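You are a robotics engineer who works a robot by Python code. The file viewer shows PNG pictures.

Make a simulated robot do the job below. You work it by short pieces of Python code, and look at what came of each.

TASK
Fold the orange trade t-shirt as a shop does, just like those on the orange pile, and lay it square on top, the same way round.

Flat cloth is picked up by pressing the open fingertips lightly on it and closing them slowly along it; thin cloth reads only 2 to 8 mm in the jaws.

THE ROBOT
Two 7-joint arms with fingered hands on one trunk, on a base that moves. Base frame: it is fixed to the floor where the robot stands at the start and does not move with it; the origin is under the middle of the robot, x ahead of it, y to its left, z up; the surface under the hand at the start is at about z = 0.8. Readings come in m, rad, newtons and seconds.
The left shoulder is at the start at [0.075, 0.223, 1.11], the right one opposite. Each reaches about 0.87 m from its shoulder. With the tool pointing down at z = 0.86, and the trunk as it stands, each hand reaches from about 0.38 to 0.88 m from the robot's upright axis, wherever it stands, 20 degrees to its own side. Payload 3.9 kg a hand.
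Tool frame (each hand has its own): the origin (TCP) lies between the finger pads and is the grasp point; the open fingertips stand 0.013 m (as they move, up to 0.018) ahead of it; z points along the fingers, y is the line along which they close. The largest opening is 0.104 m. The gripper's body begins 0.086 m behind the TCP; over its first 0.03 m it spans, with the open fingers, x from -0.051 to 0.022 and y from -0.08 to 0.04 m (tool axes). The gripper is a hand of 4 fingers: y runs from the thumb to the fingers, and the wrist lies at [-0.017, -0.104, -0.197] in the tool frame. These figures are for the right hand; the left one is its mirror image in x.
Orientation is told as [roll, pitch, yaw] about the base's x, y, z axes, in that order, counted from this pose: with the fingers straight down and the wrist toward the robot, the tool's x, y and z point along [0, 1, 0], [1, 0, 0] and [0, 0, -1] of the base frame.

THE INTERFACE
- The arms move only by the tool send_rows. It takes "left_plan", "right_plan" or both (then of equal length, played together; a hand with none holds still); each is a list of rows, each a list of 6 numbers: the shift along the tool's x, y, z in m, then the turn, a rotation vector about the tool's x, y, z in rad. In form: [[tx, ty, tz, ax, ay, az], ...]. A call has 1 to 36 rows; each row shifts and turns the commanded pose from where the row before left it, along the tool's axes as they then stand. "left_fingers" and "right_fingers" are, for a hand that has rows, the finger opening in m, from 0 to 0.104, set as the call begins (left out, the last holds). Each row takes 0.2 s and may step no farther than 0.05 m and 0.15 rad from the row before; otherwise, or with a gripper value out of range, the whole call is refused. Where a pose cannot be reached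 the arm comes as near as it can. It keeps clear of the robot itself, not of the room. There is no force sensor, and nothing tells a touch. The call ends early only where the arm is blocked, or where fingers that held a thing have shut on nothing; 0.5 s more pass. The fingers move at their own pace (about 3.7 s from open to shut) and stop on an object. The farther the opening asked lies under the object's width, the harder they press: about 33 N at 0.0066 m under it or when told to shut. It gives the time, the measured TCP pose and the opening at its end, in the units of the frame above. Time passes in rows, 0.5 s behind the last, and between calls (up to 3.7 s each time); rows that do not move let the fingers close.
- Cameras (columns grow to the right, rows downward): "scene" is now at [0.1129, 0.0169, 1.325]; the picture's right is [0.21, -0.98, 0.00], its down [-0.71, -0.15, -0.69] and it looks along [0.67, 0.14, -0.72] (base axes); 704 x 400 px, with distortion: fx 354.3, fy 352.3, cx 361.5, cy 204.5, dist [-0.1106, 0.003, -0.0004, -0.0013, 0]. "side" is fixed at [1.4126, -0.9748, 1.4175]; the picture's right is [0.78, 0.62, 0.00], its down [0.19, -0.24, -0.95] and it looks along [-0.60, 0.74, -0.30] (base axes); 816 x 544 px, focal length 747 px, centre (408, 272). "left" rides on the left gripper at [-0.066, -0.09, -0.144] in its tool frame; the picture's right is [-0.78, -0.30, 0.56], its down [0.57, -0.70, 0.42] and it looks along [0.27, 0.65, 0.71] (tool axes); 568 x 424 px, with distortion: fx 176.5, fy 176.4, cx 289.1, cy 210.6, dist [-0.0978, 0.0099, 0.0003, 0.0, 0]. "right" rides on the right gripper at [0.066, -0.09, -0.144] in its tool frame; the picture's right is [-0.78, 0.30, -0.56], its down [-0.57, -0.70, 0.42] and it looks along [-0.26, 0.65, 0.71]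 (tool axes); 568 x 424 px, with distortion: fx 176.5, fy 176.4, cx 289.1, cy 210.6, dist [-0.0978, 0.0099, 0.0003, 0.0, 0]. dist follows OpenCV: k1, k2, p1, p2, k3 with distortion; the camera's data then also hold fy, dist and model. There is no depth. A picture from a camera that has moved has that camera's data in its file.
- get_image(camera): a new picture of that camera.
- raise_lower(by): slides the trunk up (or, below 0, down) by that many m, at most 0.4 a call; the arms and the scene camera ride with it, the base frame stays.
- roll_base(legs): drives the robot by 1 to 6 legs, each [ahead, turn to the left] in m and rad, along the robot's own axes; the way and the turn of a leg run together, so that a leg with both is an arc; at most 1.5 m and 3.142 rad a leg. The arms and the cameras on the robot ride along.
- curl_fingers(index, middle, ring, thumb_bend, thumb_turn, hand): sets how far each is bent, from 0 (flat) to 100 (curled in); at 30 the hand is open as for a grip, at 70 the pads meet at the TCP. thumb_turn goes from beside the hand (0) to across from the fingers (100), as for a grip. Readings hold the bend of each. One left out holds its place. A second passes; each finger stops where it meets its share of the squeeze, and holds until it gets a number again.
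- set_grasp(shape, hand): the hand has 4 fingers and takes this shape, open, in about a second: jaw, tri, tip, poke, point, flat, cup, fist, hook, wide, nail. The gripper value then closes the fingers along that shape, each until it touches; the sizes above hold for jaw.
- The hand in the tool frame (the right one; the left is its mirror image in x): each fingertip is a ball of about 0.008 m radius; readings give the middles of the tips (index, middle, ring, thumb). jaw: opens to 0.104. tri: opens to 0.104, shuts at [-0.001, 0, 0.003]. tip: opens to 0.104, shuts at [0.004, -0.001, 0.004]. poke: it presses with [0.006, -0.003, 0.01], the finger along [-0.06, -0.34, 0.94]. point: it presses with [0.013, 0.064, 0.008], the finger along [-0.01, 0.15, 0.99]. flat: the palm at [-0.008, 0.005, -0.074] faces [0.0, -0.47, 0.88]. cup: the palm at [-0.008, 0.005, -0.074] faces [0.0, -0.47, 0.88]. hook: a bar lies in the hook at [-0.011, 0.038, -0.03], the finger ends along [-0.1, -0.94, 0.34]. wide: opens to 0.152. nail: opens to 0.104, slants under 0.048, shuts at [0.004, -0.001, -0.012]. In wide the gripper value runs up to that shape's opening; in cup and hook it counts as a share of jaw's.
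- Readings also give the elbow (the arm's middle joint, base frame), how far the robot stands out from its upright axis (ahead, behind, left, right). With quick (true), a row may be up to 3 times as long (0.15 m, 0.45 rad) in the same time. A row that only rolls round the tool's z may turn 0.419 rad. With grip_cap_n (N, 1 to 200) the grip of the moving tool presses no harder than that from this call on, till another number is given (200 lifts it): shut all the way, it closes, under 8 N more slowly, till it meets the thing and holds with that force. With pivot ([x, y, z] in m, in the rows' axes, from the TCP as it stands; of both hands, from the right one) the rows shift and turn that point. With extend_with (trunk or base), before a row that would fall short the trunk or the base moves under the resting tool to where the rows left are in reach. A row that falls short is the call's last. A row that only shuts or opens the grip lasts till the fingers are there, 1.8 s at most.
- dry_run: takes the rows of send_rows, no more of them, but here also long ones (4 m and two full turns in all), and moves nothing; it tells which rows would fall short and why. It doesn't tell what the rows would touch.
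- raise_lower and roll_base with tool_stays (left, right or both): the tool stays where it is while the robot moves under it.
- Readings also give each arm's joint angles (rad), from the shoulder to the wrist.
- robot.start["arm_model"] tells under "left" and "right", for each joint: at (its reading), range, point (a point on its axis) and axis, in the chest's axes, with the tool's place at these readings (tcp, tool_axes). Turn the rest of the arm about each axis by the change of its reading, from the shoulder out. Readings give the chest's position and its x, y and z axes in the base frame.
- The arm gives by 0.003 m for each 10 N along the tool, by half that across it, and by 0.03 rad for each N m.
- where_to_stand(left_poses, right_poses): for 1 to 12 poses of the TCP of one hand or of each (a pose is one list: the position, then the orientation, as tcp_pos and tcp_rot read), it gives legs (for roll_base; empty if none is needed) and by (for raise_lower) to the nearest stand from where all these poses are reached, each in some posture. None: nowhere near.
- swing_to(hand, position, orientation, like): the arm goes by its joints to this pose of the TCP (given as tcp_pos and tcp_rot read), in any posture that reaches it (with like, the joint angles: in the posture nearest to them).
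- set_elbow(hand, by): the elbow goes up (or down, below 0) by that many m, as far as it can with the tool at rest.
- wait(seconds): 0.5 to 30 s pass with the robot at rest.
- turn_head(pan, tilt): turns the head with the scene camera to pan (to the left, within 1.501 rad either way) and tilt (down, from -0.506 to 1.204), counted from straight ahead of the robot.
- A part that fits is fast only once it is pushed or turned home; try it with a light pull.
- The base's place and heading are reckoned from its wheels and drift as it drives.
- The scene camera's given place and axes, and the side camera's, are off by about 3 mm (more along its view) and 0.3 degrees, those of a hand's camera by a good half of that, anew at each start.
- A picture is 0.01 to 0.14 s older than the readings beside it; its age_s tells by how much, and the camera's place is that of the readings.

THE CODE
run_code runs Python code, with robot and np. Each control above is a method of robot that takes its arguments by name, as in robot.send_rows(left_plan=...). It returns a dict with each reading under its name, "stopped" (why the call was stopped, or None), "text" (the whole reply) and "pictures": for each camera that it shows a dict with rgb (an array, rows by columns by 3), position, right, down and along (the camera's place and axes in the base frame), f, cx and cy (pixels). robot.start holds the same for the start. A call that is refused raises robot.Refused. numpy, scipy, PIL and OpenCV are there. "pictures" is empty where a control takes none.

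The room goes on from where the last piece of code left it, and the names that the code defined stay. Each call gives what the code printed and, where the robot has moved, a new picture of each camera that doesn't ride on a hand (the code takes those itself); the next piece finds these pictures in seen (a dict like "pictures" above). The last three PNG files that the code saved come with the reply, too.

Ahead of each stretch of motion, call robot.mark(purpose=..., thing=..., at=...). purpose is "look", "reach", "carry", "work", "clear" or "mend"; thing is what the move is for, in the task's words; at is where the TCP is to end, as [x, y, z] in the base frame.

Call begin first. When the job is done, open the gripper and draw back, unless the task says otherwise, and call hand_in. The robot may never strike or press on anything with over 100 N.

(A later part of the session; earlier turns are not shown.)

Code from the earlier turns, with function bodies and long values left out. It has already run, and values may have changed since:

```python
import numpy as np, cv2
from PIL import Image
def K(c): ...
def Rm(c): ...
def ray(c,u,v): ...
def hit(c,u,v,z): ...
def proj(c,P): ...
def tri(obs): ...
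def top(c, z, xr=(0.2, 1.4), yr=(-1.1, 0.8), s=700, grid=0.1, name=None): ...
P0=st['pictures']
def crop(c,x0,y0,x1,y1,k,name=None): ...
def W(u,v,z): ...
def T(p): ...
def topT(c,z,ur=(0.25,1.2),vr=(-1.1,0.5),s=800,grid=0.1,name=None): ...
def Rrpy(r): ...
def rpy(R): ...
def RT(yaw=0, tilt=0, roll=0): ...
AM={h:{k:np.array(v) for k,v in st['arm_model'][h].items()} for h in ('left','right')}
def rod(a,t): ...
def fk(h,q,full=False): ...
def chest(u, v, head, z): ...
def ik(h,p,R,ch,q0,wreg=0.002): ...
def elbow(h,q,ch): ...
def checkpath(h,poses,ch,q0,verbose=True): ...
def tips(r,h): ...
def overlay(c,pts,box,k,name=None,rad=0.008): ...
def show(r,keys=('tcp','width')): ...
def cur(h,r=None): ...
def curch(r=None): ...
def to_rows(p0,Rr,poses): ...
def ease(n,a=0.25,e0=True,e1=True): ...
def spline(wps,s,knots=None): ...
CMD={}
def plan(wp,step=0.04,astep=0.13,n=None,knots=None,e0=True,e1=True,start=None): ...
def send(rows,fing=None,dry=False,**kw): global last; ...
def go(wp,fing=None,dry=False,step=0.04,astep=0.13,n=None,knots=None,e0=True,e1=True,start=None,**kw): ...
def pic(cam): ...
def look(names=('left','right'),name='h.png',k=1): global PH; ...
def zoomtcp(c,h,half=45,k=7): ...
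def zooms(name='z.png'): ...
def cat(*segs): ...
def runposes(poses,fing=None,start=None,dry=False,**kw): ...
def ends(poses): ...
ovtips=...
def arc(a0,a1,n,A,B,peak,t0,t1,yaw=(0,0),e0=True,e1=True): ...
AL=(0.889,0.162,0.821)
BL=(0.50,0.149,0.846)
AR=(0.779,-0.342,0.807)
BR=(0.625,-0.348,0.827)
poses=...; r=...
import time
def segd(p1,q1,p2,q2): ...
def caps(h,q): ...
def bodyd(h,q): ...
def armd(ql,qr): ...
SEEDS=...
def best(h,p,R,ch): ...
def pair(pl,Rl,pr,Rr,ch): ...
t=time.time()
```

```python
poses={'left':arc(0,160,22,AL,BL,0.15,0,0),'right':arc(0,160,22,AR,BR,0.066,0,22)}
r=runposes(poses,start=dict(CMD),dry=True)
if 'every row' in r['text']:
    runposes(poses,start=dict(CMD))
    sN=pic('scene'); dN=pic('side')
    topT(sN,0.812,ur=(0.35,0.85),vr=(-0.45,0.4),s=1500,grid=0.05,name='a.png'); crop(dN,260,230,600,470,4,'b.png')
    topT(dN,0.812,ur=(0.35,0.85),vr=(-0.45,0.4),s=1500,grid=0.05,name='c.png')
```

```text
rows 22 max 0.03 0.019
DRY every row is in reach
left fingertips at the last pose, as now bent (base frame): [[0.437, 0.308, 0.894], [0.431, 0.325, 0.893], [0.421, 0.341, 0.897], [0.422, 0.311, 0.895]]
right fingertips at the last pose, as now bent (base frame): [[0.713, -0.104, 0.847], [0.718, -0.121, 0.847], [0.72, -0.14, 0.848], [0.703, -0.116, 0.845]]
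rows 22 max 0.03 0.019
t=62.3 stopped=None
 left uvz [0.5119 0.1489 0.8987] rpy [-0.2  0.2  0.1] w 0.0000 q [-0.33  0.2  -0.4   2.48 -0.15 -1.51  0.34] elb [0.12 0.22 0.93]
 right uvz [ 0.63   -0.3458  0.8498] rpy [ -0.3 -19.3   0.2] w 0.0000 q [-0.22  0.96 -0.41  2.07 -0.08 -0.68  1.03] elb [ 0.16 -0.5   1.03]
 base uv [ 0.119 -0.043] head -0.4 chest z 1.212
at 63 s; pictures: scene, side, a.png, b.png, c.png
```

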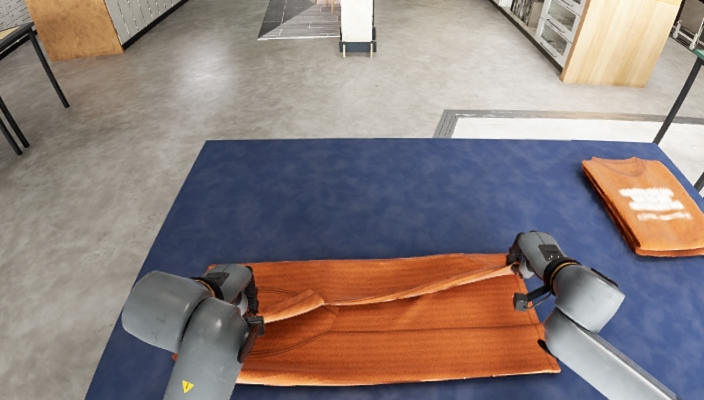

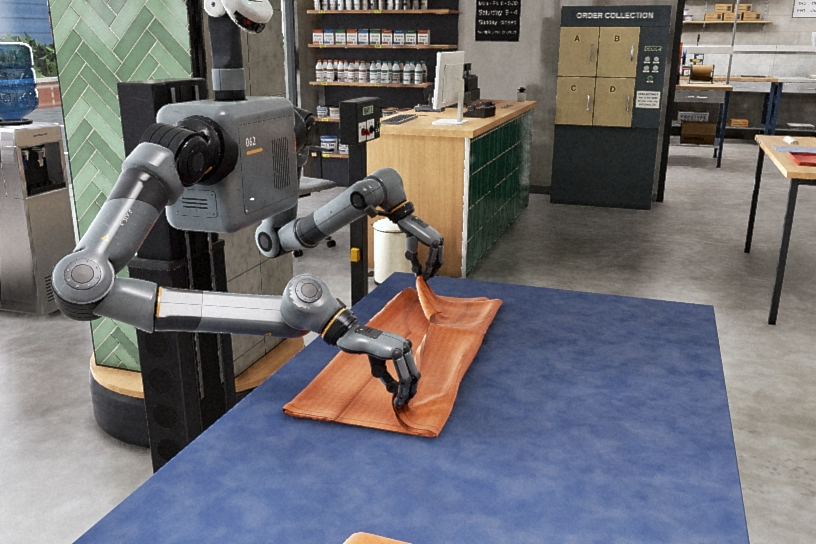

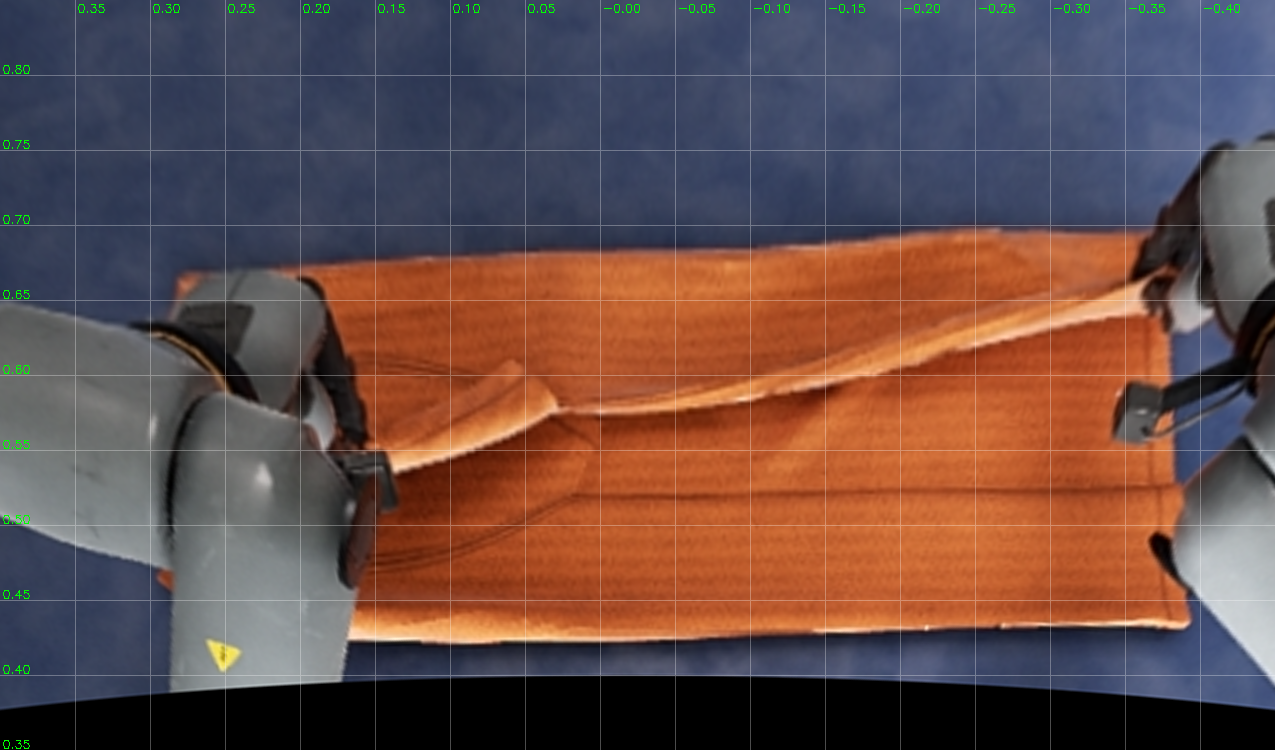

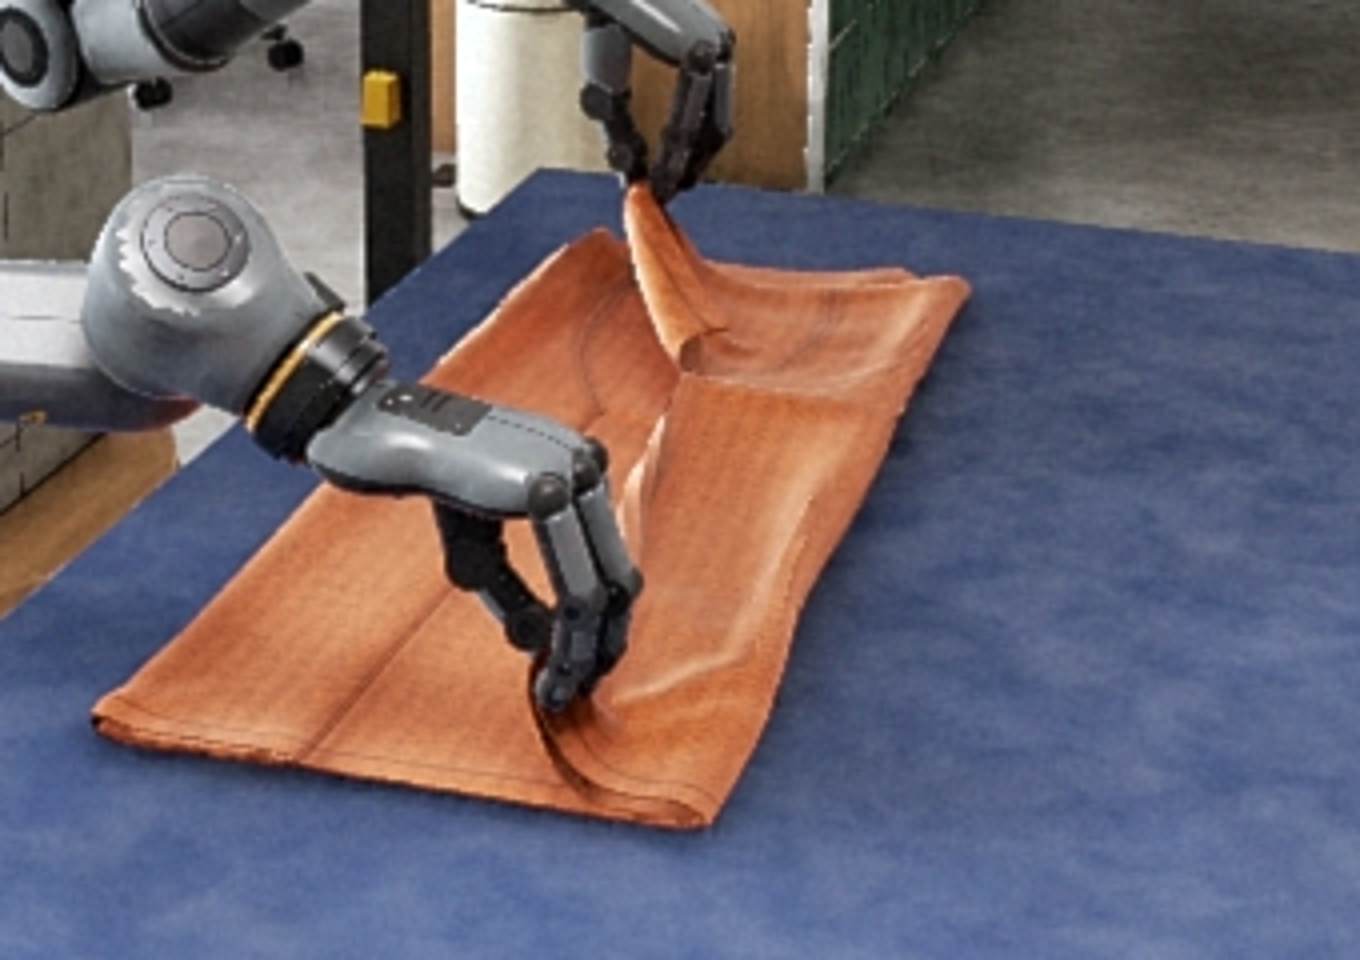

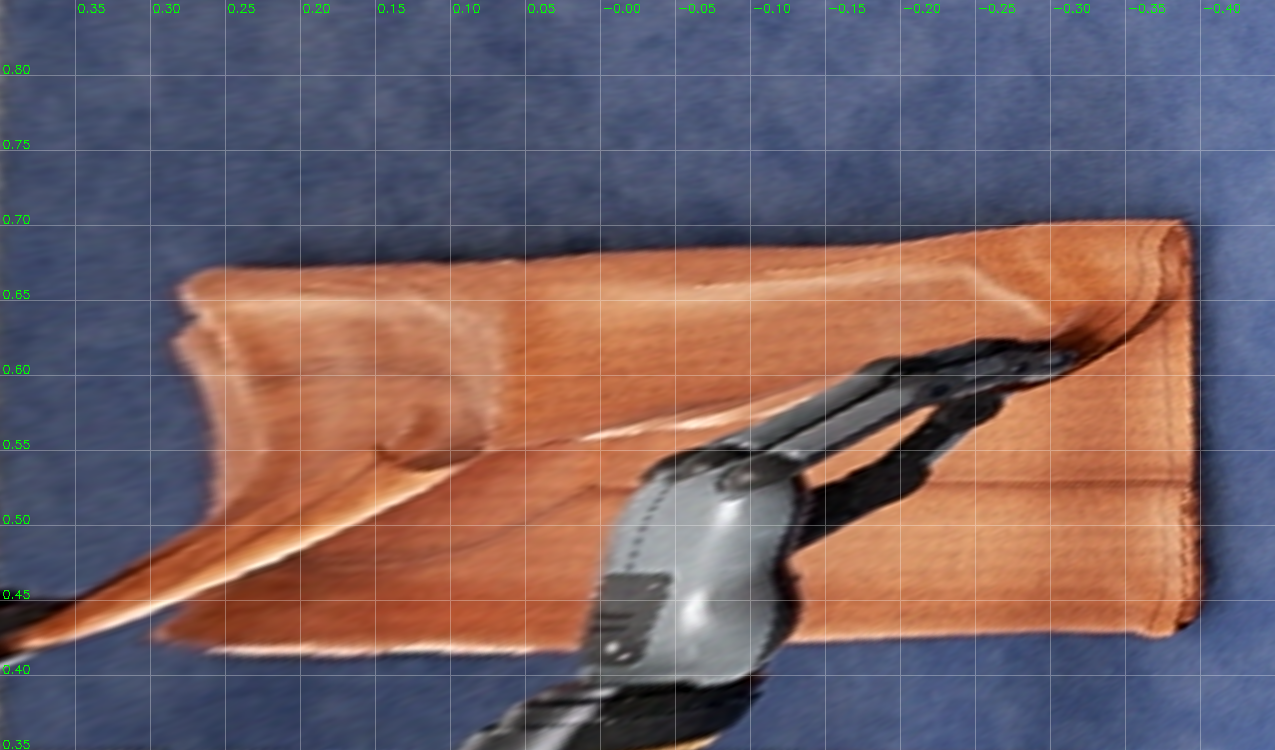

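```python
s0=dict(CMD)
p1,_=plan({'left':[(W(0.500,0.149,0.868),RT()),(W(0.488,0.149,0.846),RT())],'right':[(W(0.626,-0.348,0.827),RT(0,22))]},n=5,start=s0)
s1=ends(p1)
p2,_=plan({'left':[(W(0.478,0.149,0.850),RT())],'right':[(W(0.614,-0.348,0.831),RT(0,22))]},n=5,start=s1,e1=False)
p3,_=plan({'left':[(W(0.482,0.17,0.875),RT(-3)),(W(0.54,0.20,0.92),RT(-15))],'right':[(W(0.608,-0.36,0.86),RT(0,20)),(W(0.60,-0.41,0.91),RT(15,10))]},step=0.03,start=ends(p2))
r=runposes(cat(p1,p2,p3),start=s0,dry=True)
if 'every row' in r['text']:
    runposes(p1,start=s0)
    robot.mark(purpose='clear',thing='orange t-shirt',at=W(0.54,0.20,0.92).tolist())
    runposes(cat(p2,p3),fing={'left':0.045,'right':0.045},start=s1)
    sN=pic('scene'); dN=pic('side')
    topT(sN,0.812,ur=(0.35,0.85),vr=(-0.45,0.4),s=1500,grid=0.05,name='a.png'); crop(dN,260,230,600,470,4,'b.png')
    look()
```

```text
rows 15 max 0.029 0.101
DRY left hand would fall short: row 12, 13 (row 12: the arm would meet the robot's body; short by 0.026 m and 0.052 rad; another posture of the arm reaches the last pose; with extend_with the robot looks for a place from which the rows are in reach)
left fingertips at the last pose, as now bent (base frame): [[0.445, 0.364, 0.918], [0.443, 0.382, 0.916], [0.438, 0.4, 0.92], [0.431, 0.371, 0.919]]
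right fingertips at the last pose, as now bent (base frame): [[0.702, -0.172, 0.907], [0.713, -0.187, 0.906], [0.719, -0.205, 0.91], [0.697, -0.186, 0.907]]
at 63 s; pictures: scene, side
```

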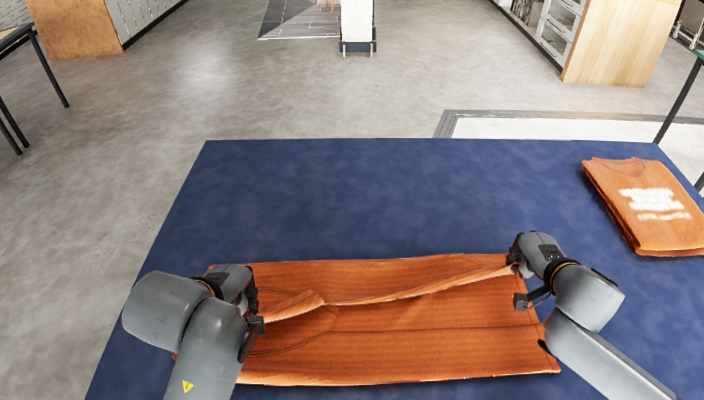

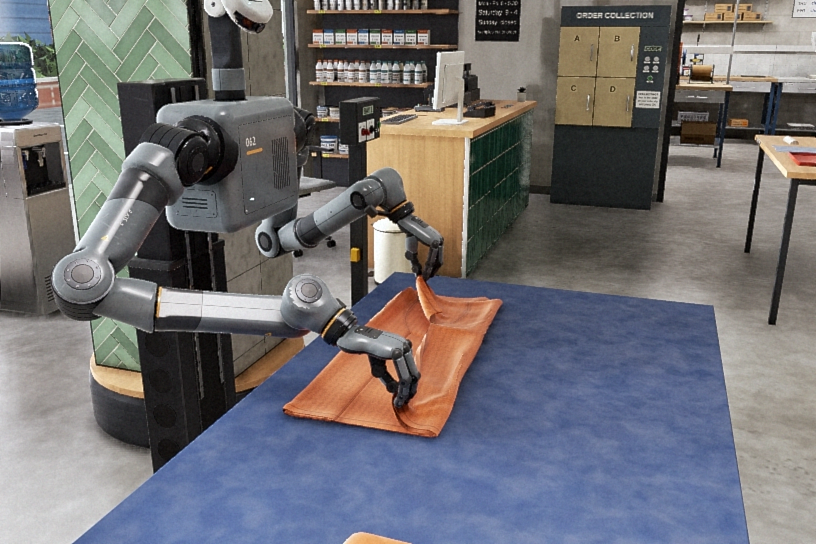

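```python
runposes(p1,start=s0)
for alt in ([(W(0.487,0.152,0.868),RT(0,-4)),(W(0.53,0.17,0.91),RT(0,-4))],[(W(0.484,0.15,0.875),RT(0,-10)),(W(0.52,0.17,0.915),RT(0,-10))]):
    p3,_=plan({'left':alt,'right':[(W(0.608,-0.36,0.86),RT(0,20)),(W(0.60,-0.41,0.91),RT(15,10))]},step=0.03,start=ends(p2))
    r=runposes(cat(p2,p3),start=s1,dry=True)
for zt in (1.21,):
  for hd in (-25,-15,-5):
    print('Lfar',hd,'hem',pair(W(0.665,-0.36,0.82),RT(-90),W(0.465,-0.37,0.81),RT(90),chest(0.119,-0.043,hd,zt)),'| top',pair(W(0.655,-0.05,1.05),RT(-90),W(0.455,-0.05,1.05),RT(90),chest(0.119,-0.043,hd,zt)),'| col',pair(W(0.645,0.24,0.85),RT(-90),W(0.445,0.23,0.84),RT(90),chest(0.119,-0.043,hd,zt)))
  for hd in (0,10,20):
    print('Rfar',hd,'hem',pair(W(0.465,-0.37,0.82),RT(-90),W(0.665,-0.36,0.81),RT(90),chest(0.119,-0.043,hd,zt)),'| top',pair(W(0.455,-0.05,1.05),RT(-90),W(0.655,-0.05,1.05),RT(90),chest(0.119,-0.043,hd,zt)),'| col',pair(W(0.445,0.23,0.85),RT(-90),W(0.645,0.24,0.84),RT(90),chest(0.119,-0.043,hd,zt)))
zooms()
```

```text
rows 5 max 0.014 0.01
t=64.2 stopped=None
 left uvz [0.4876 0.1482 0.8476] rpy [-0.2  0.2  0. ] w 0.0000 q [-0.5   0.24 -0.45  2.43 -0.2  -1.3   0.38] elb [0.07 0.23 0.95]
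 right uvz [ 0.626  -0.3463  0.8275] rpy [ -0.2 -21.9  -0.1] w 0.0000 q [-0.26  0.86 -0.4   2.   -0.22 -0.59  1.05] elb [ 0.14 -0.48  1.01]
 base uv [ 0.119 -0.043] head -0.4 chest z 1.211
rows 10 max 0.028 0.101
DRY every row is in reach
left fingertips at the last pose, as now bent (base frame): [[0.447, 0.334, 0.908], [0.441, 0.351, 0.907], [0.431, 0.366, 0.911], [0.432, 0.337, 0.91]]
right fingertips at the last pose, as now bent (base frame): [[0.702, -0.172, 0.907], [0.713, -0.187, 0.906], [0.719, -0.205, 0.91], [0.697, -0.186, 0.907]]
rows 10 max 0.028 0.101
DRY every row is in reach
left fingertips at the last pose, as now bent (base frame): [[0.437, 0.33, 0.912], [0.431, 0.347, 0.911], [0.422, 0.363, 0.916], [0.423, 0.333, 0.915]]
right fingertips at the last pose, as now bent (base frame): [[0.702, -0.172, 0.907], [0.713, -0.187, 0.906], [0.719, -0.205, 0.91], [0.697, -0.186, 0.907]]
Lfar -25 hem ok 0.113 (lim 0.89 0.67 body 0.14 0.18 arm 0.11) | top ok 0.074 (lim 0.33 0.30 body 0.18 0.12 arm 0.10) | col ok 0.010 (lim 0.34 0.04 body 0.16 0.07 arm 0.07)
Lfar -15 hem ok 0.113 (lim 0.54 0.47 body 0.12 0.16 arm 0.11) | top ok 0.038 (lim 0.41 0.15 body 0.17 0.13 arm 0.10) | col ok 0.060 (lim 0.40 0.24 body 0.17 0.09 arm 0.09)
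Lfar -5 hem L unreach | top ok 0.010 (lim 0.41 0.04 body 0.15 0.08 arm 0.10) | col ok 0.110 (lim 0.82 0.44 body 0.21 0.11 arm 0.11)
Rfar 0 hem ok 0.084 (lim 0.34 0.82 body 0.10 0.20 arm 0.09) | top L unreach | col ok 0.045 (lim 0.18 0.22 body 0.17 0.09 arm 0.09)
Rfar 10 hem ok 0.026 (lim 0.10 0.43 body 0.08 0.17 arm 0.06) | top ok 0.025 (lim 0.10 0.40 body 0.14 0.16 arm 0.10) | col ok 0.067 (lim 0.27 0.40 body 0.17 0.08 arm 0.09)
Rfar 20 hem L unreach | top ok 0.061 (lim 0.24 0.38 body 0.12 0.18 arm 0.10) | col ok 0.094 (lim 0.38 0.63 body 0.16 0.10 arm 0.09)
at 64 s; pictures: scene, side, z.png
```

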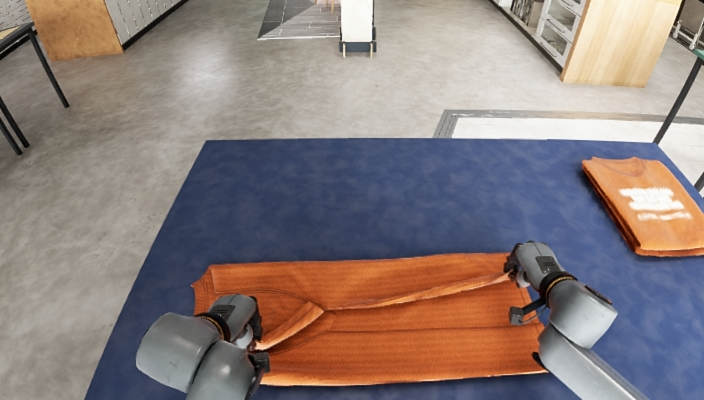

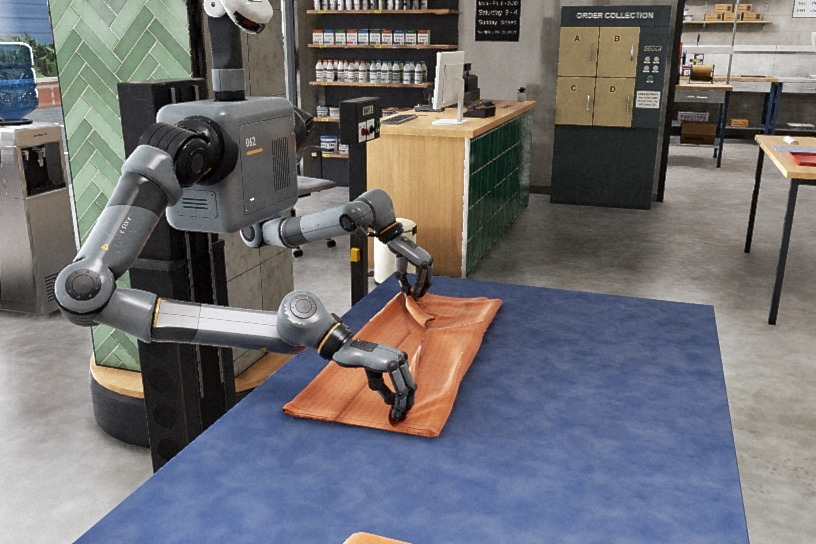

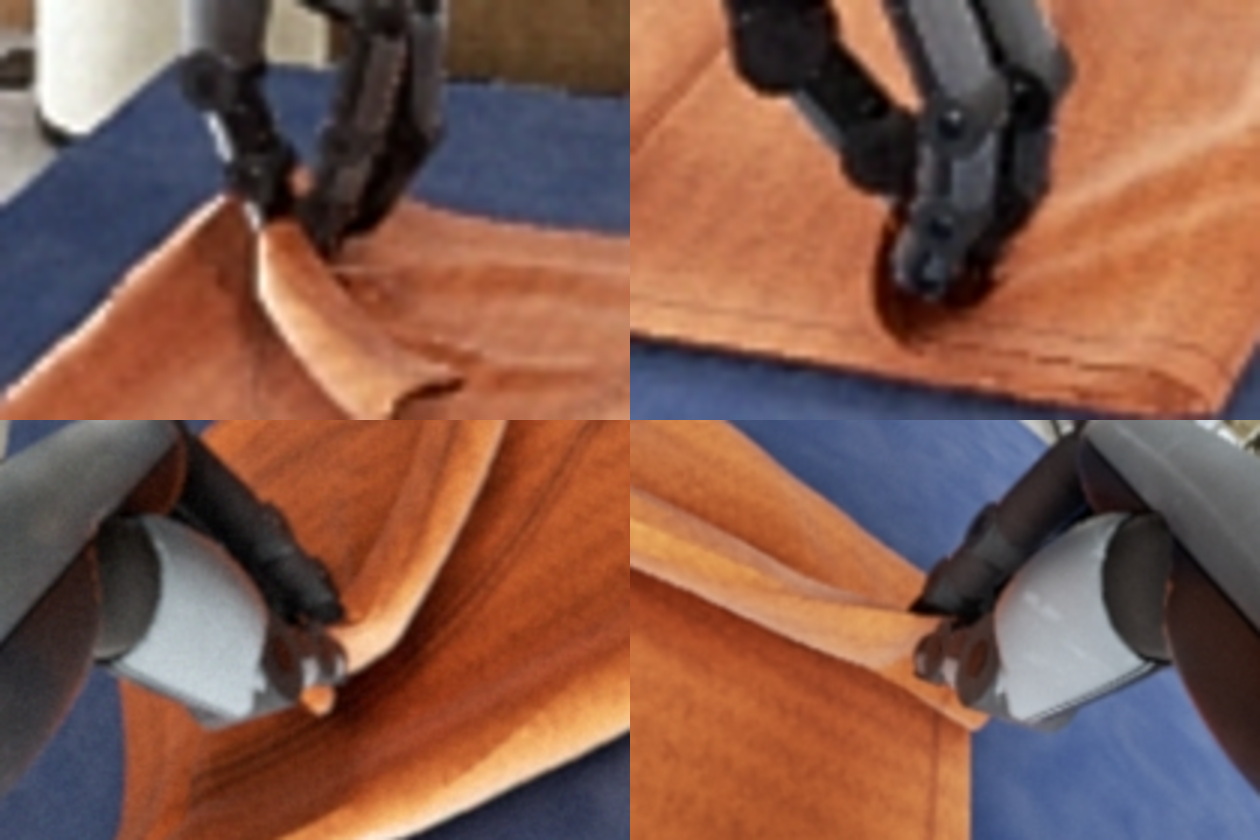

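```python
robot.mark(purpose='clear',thing='orange t-shirt',at=W(0.56,0.17,0.92).tolist())
p3,_=plan({'left':[(W(0.487,0.152,0.868),RT(0,-4)),(W(0.53,0.17,0.91),RT(0,-4)),(W(0.58,0.17,0.925),RT(-10,0))],'right':[(W(0.608,-0.36,0.86),RT(0,20)),(W(0.59,-0.41,0.91),RT(15,10))]},step=0.03,start=ends(p2))
runposes(cat(p2,p3),fing={'left':0.045,'right':0.045},start=s1)
sN=pic('scene'); dN=pic('side')
topT(sN,0.812,ur=(0.35,0.85),vr=(-0.45,0.4),s=1500,grid=0.05,name='a.png'); crop(dN,260,230,600,470,4,'b.png')
look()
```

```text
rows 13 max 0.028 0.062
t=67.6 stopped=None
 left uvz [0.5795 0.1705 0.9265] rpy [ -0.1   0.4 -10. ] w 0.0459 q [-0.05  0.25 -0.19  2.34  0.18 -1.61  0.17] elb [0.21 0.25 0.93]
 right uvz [ 0.5899 -0.4078  0.911 ] rpy [  0.1 -10.   14.7] w 0.0448 q [-0.54  1.68 -0.09  2.18  0.54 -0.3   0.96] elb [ 0.17 -0.55  1.23]
 base uv [ 0.119 -0.043] head -0.4 chest z 1.210
at 68 s; pictures: scene, side, a.png, b.png, h.png
```

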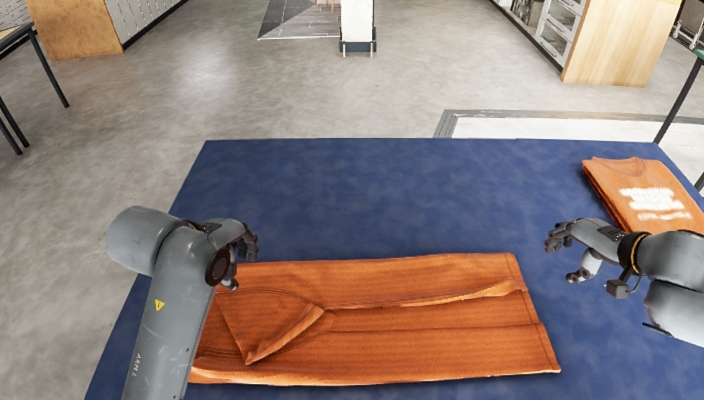

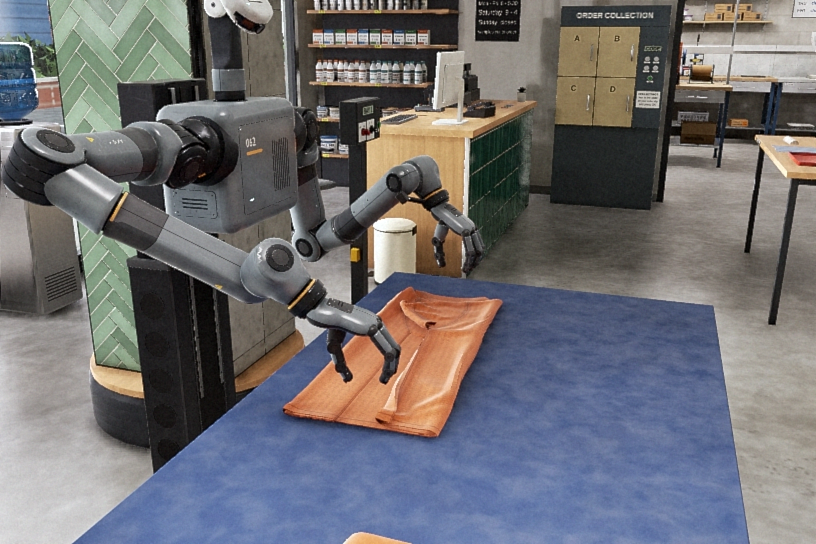

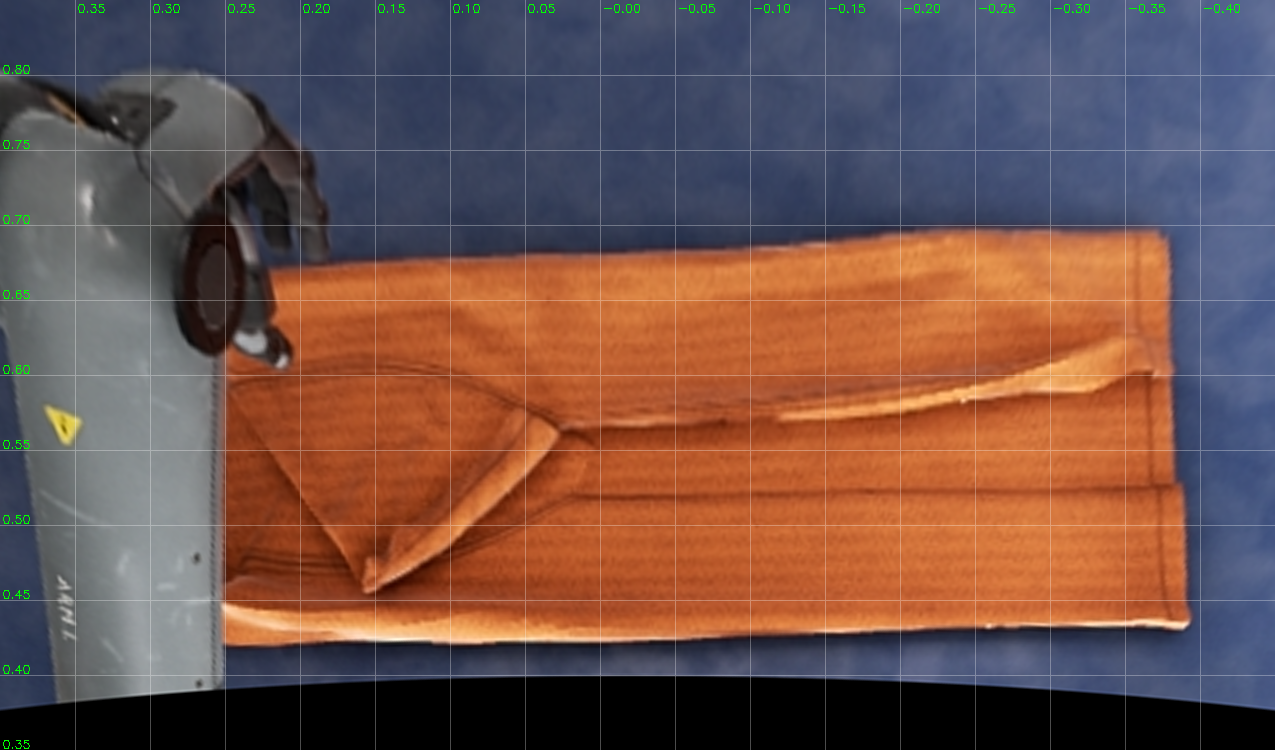

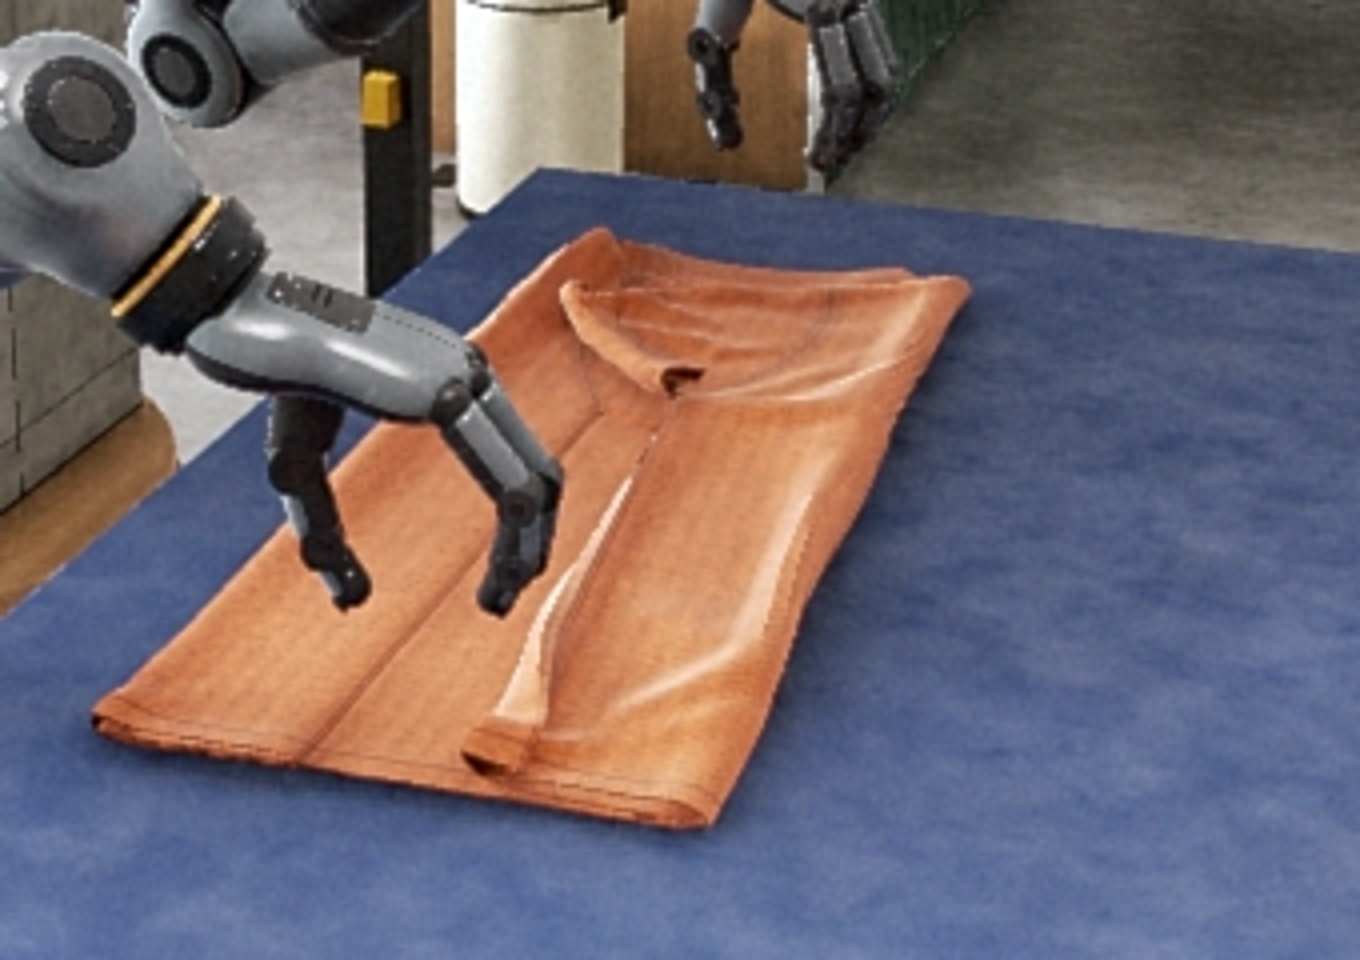

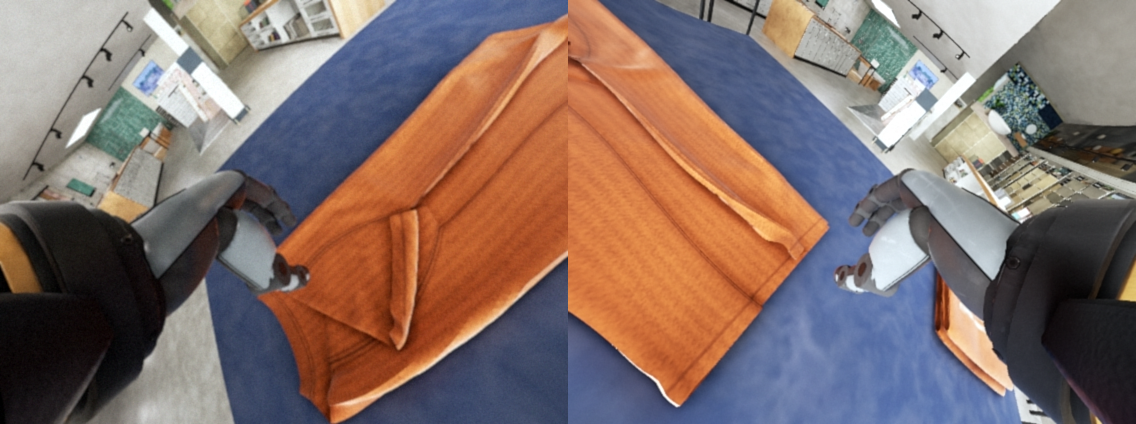

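```python
sN=pic('scene'); dN=pic('side'); hl=pic('left'); hr=pic('right')
a=crop(sN,220,270,360,390,5); b=crop(dN,380,270,520,390,5)
Image.fromarray(np.hstack([a,b])).save('a.png')
a=crop(hl,300,170,480,424,4); b=crop(hr,90,130,270,384,4)
Image.fromarray(np.hstack([a,b])).save('b.png')
crop(dN,275,385,455,445,8,'c.png');
```

```text
at 68 s; pictures: a.png, b.png, c.png
```

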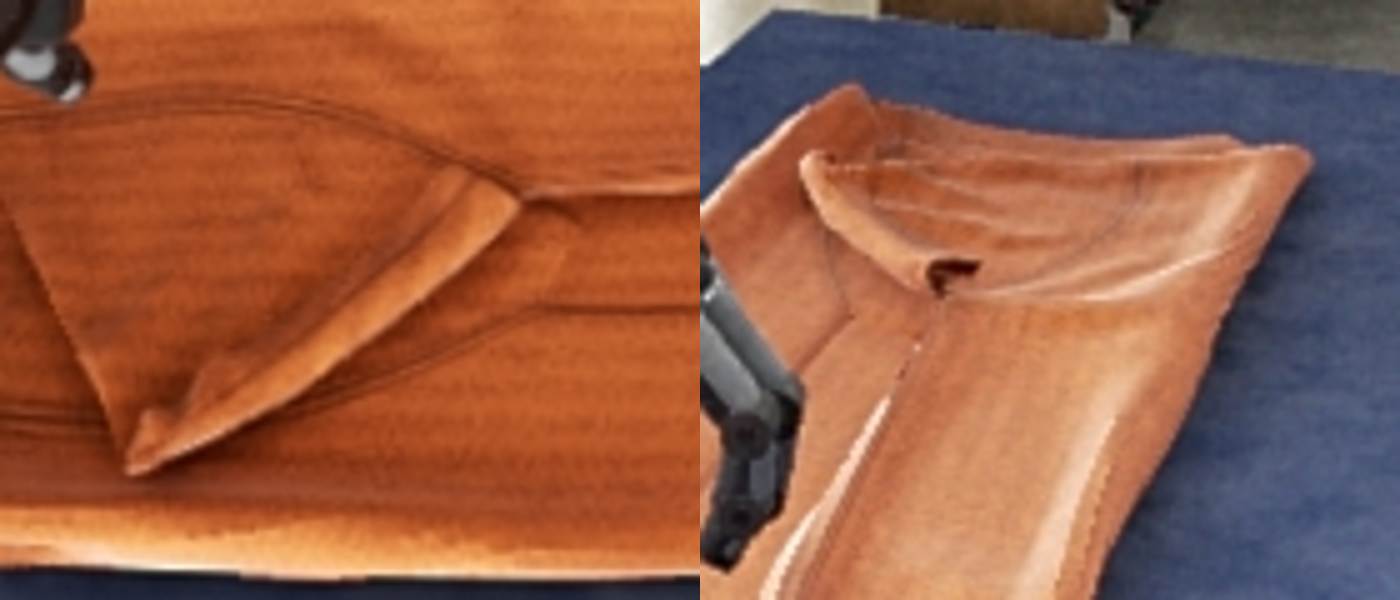

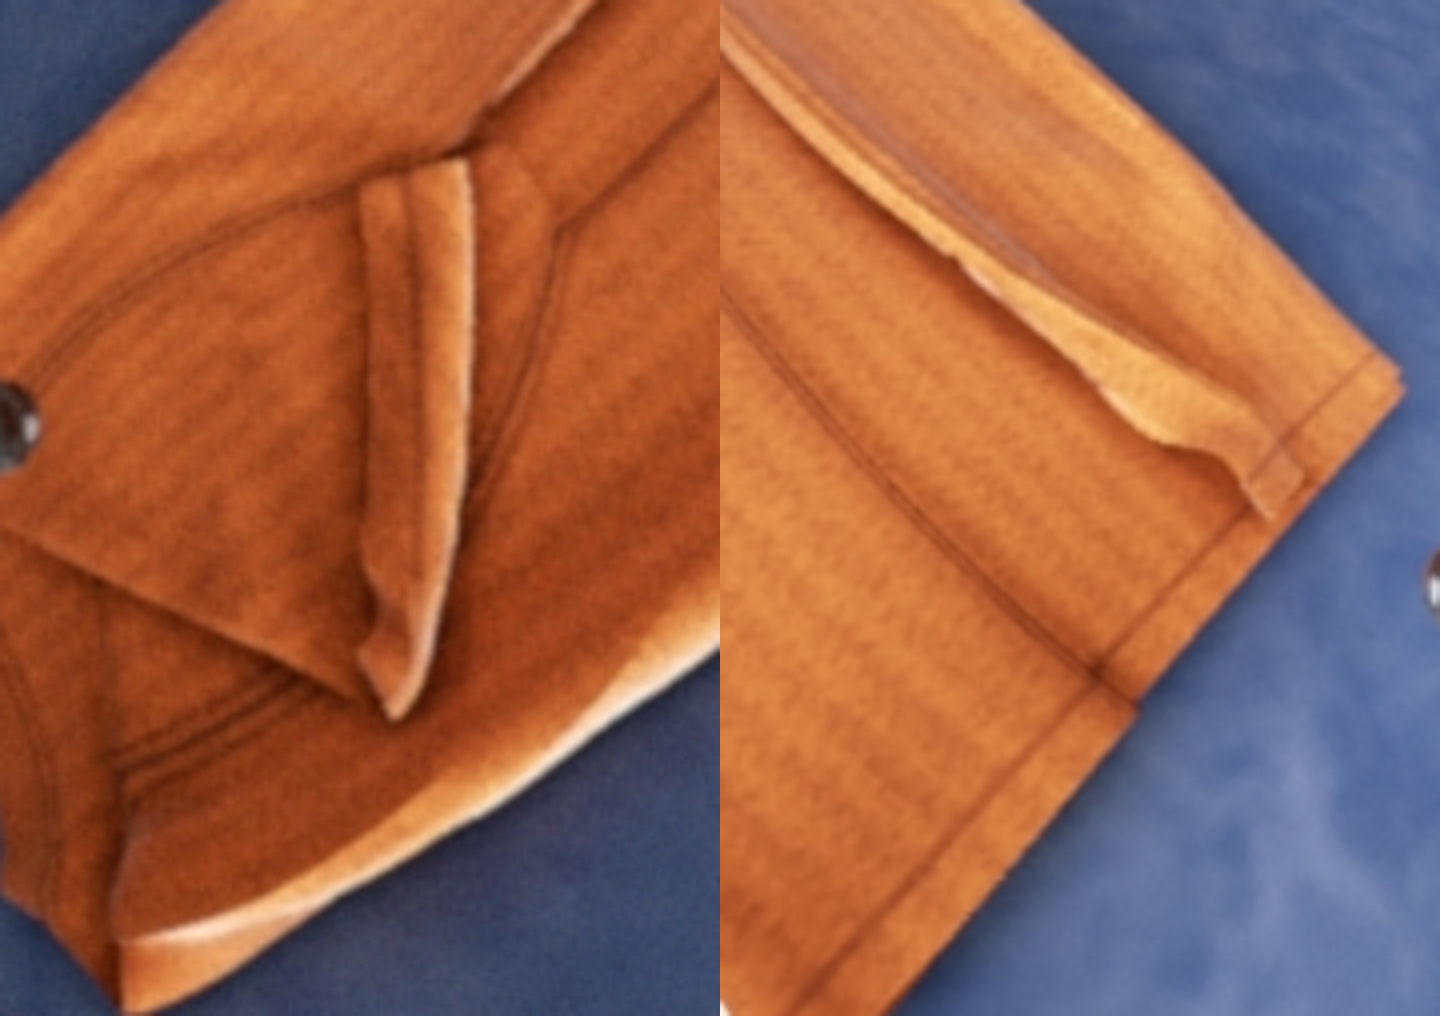

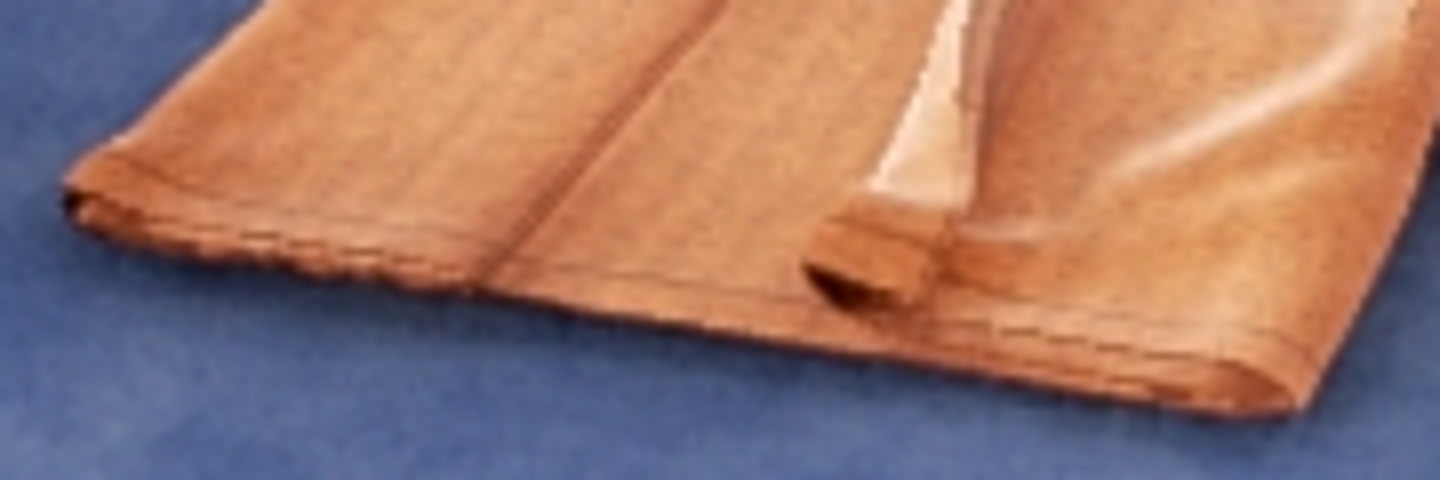

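```python
def S5(x,y): return (sN,220+x/5-.5,270+y/5-.5)
def D5(x,y): return (dN,380+(x-700)/5-.5,270+y/5-.5)
def L4(x,y): return (hl,300+x/4-.5,170+y/4-.5)
for nm,obs in dict(cuffcorner=[S5(442,165),D5(980,262)],cufftop=[S5(515,203),D5(930,264)],armpit=[S5(527,197),D5(942,296)],tip=[S5(135,470),D5(808,157)],seam1=[S5(540,308),D5(850,316)],shoulder_near=[(sN,186.5,366),D5(855,88)]).items():
    P,e=tri(obs); print(nm,np.round(T(P),4),e)
for nm,obs in dict(cuffcorner=[S5(442,165),L4(360,182)],tip=[S5(135,470),L4(393,718)],seam1=[S5(540,308),L4(557,233)]).items():
    P,e=tri(obs); print('L',nm,np.round(T(P),4),e)
topT(hl,0.825,ur=(0.38,0.72),vr=(-0.1,0.35),s=2600,grid=0.025,name='a.png');
topT(hr,0.805,ur=(0.38,0.75),vr=(-0.45,-0.05),s=2600,grid=0.025,name='b.png');
```

```text
cuffcorner [0.5686 0.0557 0.8248] [array([0.4, 1. ]), array([ 0.8, -0.4])]
cufftop [0.5523 0.0275 0.8308] [array([-0.2, -0.3]), array([-0.2,  0.2])]
armpit [0.56   0.024  0.8191] [array([0.1, 0.3]), array([ 0.2, -0.1])]
tip [0.4529 0.151  0.8254] [array([-0.3, -0.8]), array([-0.5,  0.3])]
seam1 [0.5207 0.0176 0.8072] [array([0.1, 0.3]), array([ 0.3, -0.1])]
shoulder_near [0.4426 0.2539 0.8258] [array([-0., -0.]), array([0. , 0.1])]
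L cuffcorner [0.5802 0.0586 0.8109] [array([ 0.3, -0.7]), array([0.5, 1. ])]
L tip [0.4574 0.1619 0.8059] [array([-3.2,  0.6]), array([ 2.6, -4.1])]
L seam1 [0.5319 0.021  0.782 ] [array([-0.4,  0.5]), array([-0.3, -0.8])]
at 68 s; pictures: a.png, b.png
```

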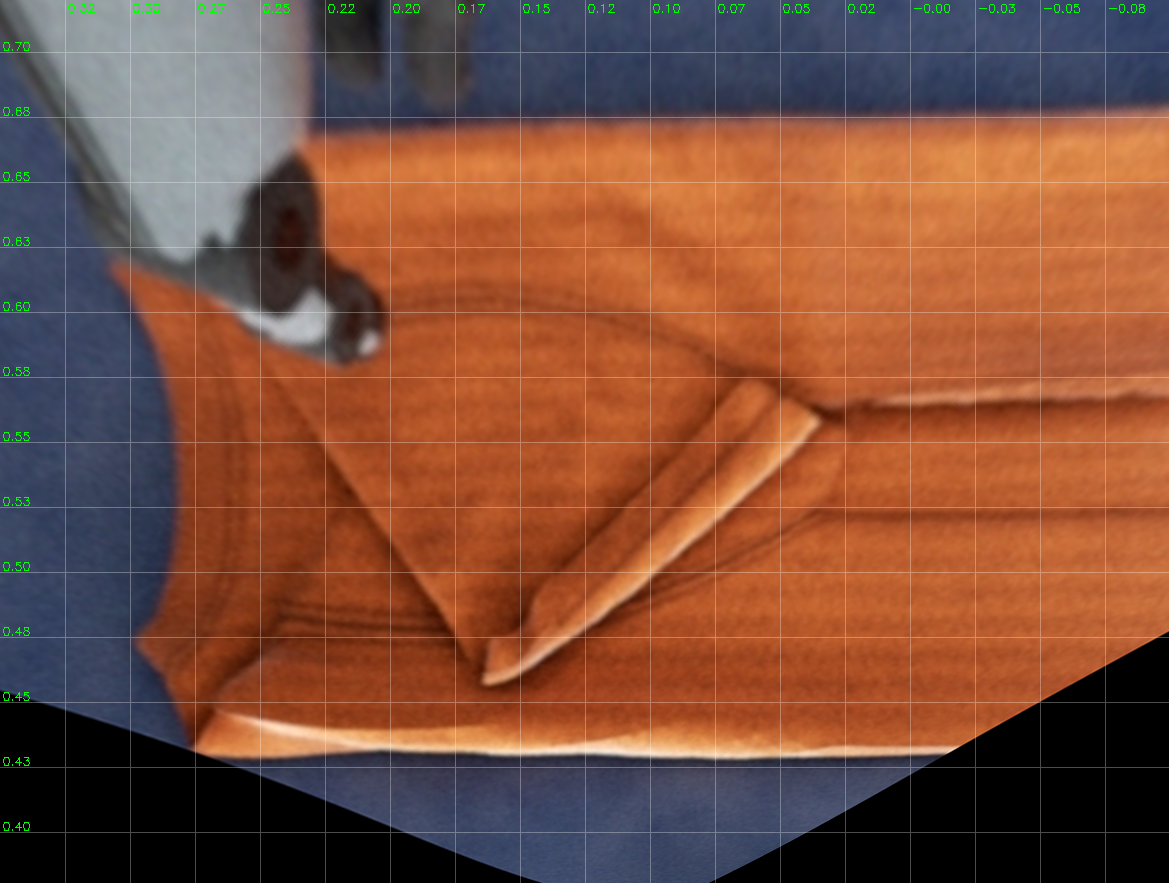

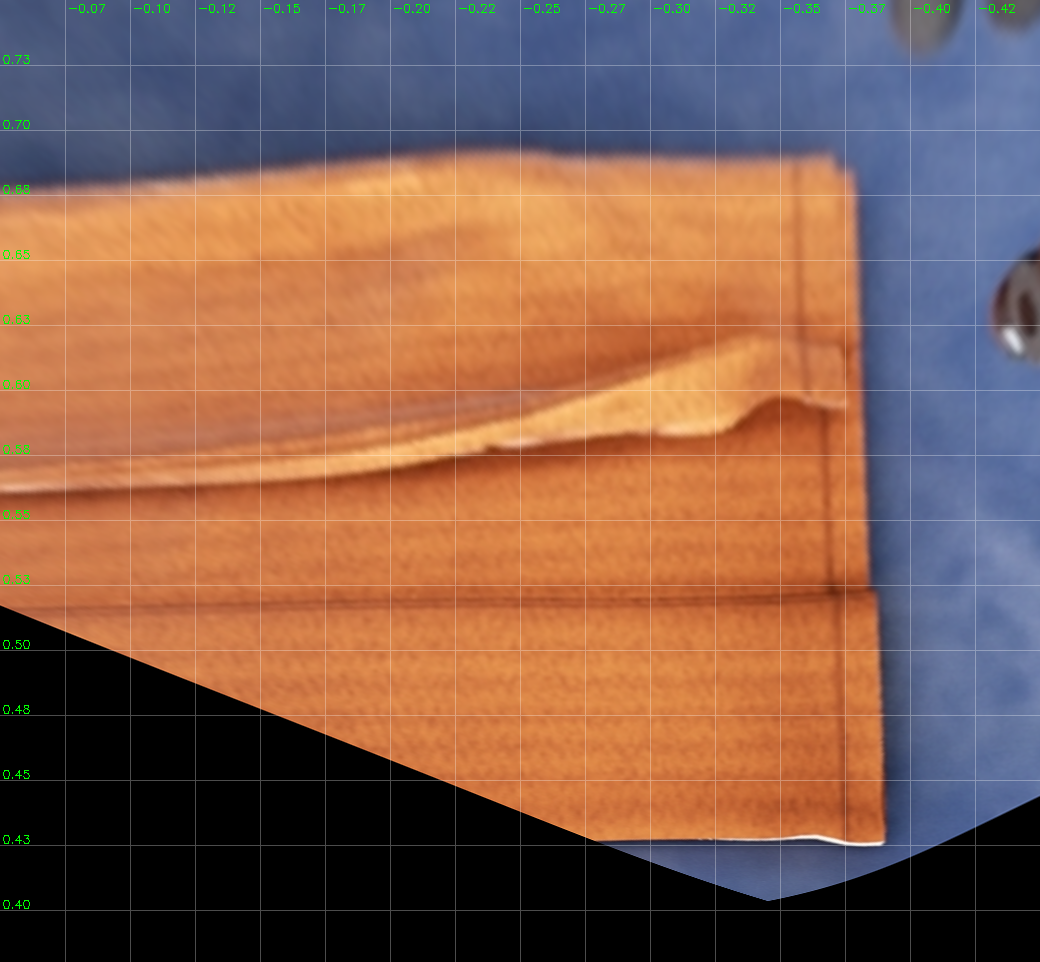

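```python
robot.mark(purpose='work',thing='orange t-shirt: smooth the curled cuff',at=W(0.50,0.09,0.836).tolist())
s0={'left':cur('left')}
p1,_=plan({'left':[(W(0.585,0.165,0.89),RT(-85)),(W(0.578,0.156,0.846),RT(-115))]},step=0.03,astep=0.14,start=s0)
p2,_=plan({'left':[(W(0.565,0.145,0.836),RT(-115)),(W(0.495,0.085,0.834),RT(-115)),(W(0.49,0.05,0.87),RT(-110))]},step=0.015,start=ends(p1))
r=runposes(cat(p1,p2),start=s0,dry=True)
if 'every row' in r['text']:
    runposes(p1,start=s0)
    ovtips()
    hl=pic('left'); topT(hl,0.827,ur=(0.42,0.68),vr=(-0.05,0.28),s=3200,grid=0.025,name='b.png')
```

```text
rows 35 max 0.015 0.136
DRY every row is in reach
left fingertips at the last pose, as now bent (base frame): [[0.435, 0.182, 0.867], [0.456, 0.181, 0.868], [0.477, 0.182, 0.87], [0.445, 0.243, 0.867]]
rows 18 max 0.009 0.136
t=71.7 stopped=None
 left uvz [0.5781 0.1544 0.8468] rpy [ 3.00e-01 -1.00e-01 -1.15e+02] w 0.0459 q [ 0.33  0.67 -0.3   1.79  1.43 -1.76 -1.36] elb [0.31 0.34 1.  ]
 right uvz [ 0.5898 -0.4078  0.911 ] rpy [ -0.1 -10.   14.6] w 0.0448 q [-0.53  1.68 -0.1   2.18  0.54 -0.3   0.96] elb [ 0.17 -0.56  1.23]
 base uv [ 0.119 -0.043] head -0.4 chest z 1.212
[[ 0.557  0.131  0.842]
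 [ 0.575  0.122  0.844]
 [ 0.595  0.114  0.846]
 [ 0.591  0.182  0.843]
 [ 0.616 -0.391  0.913]
 [ 0.622 -0.41   0.912]
 [ 0.627 -0.431  0.916]
 [ 0.56  -0.415  0.903]]
at 72 s; pictures: scene, side, a.png, b.png
```

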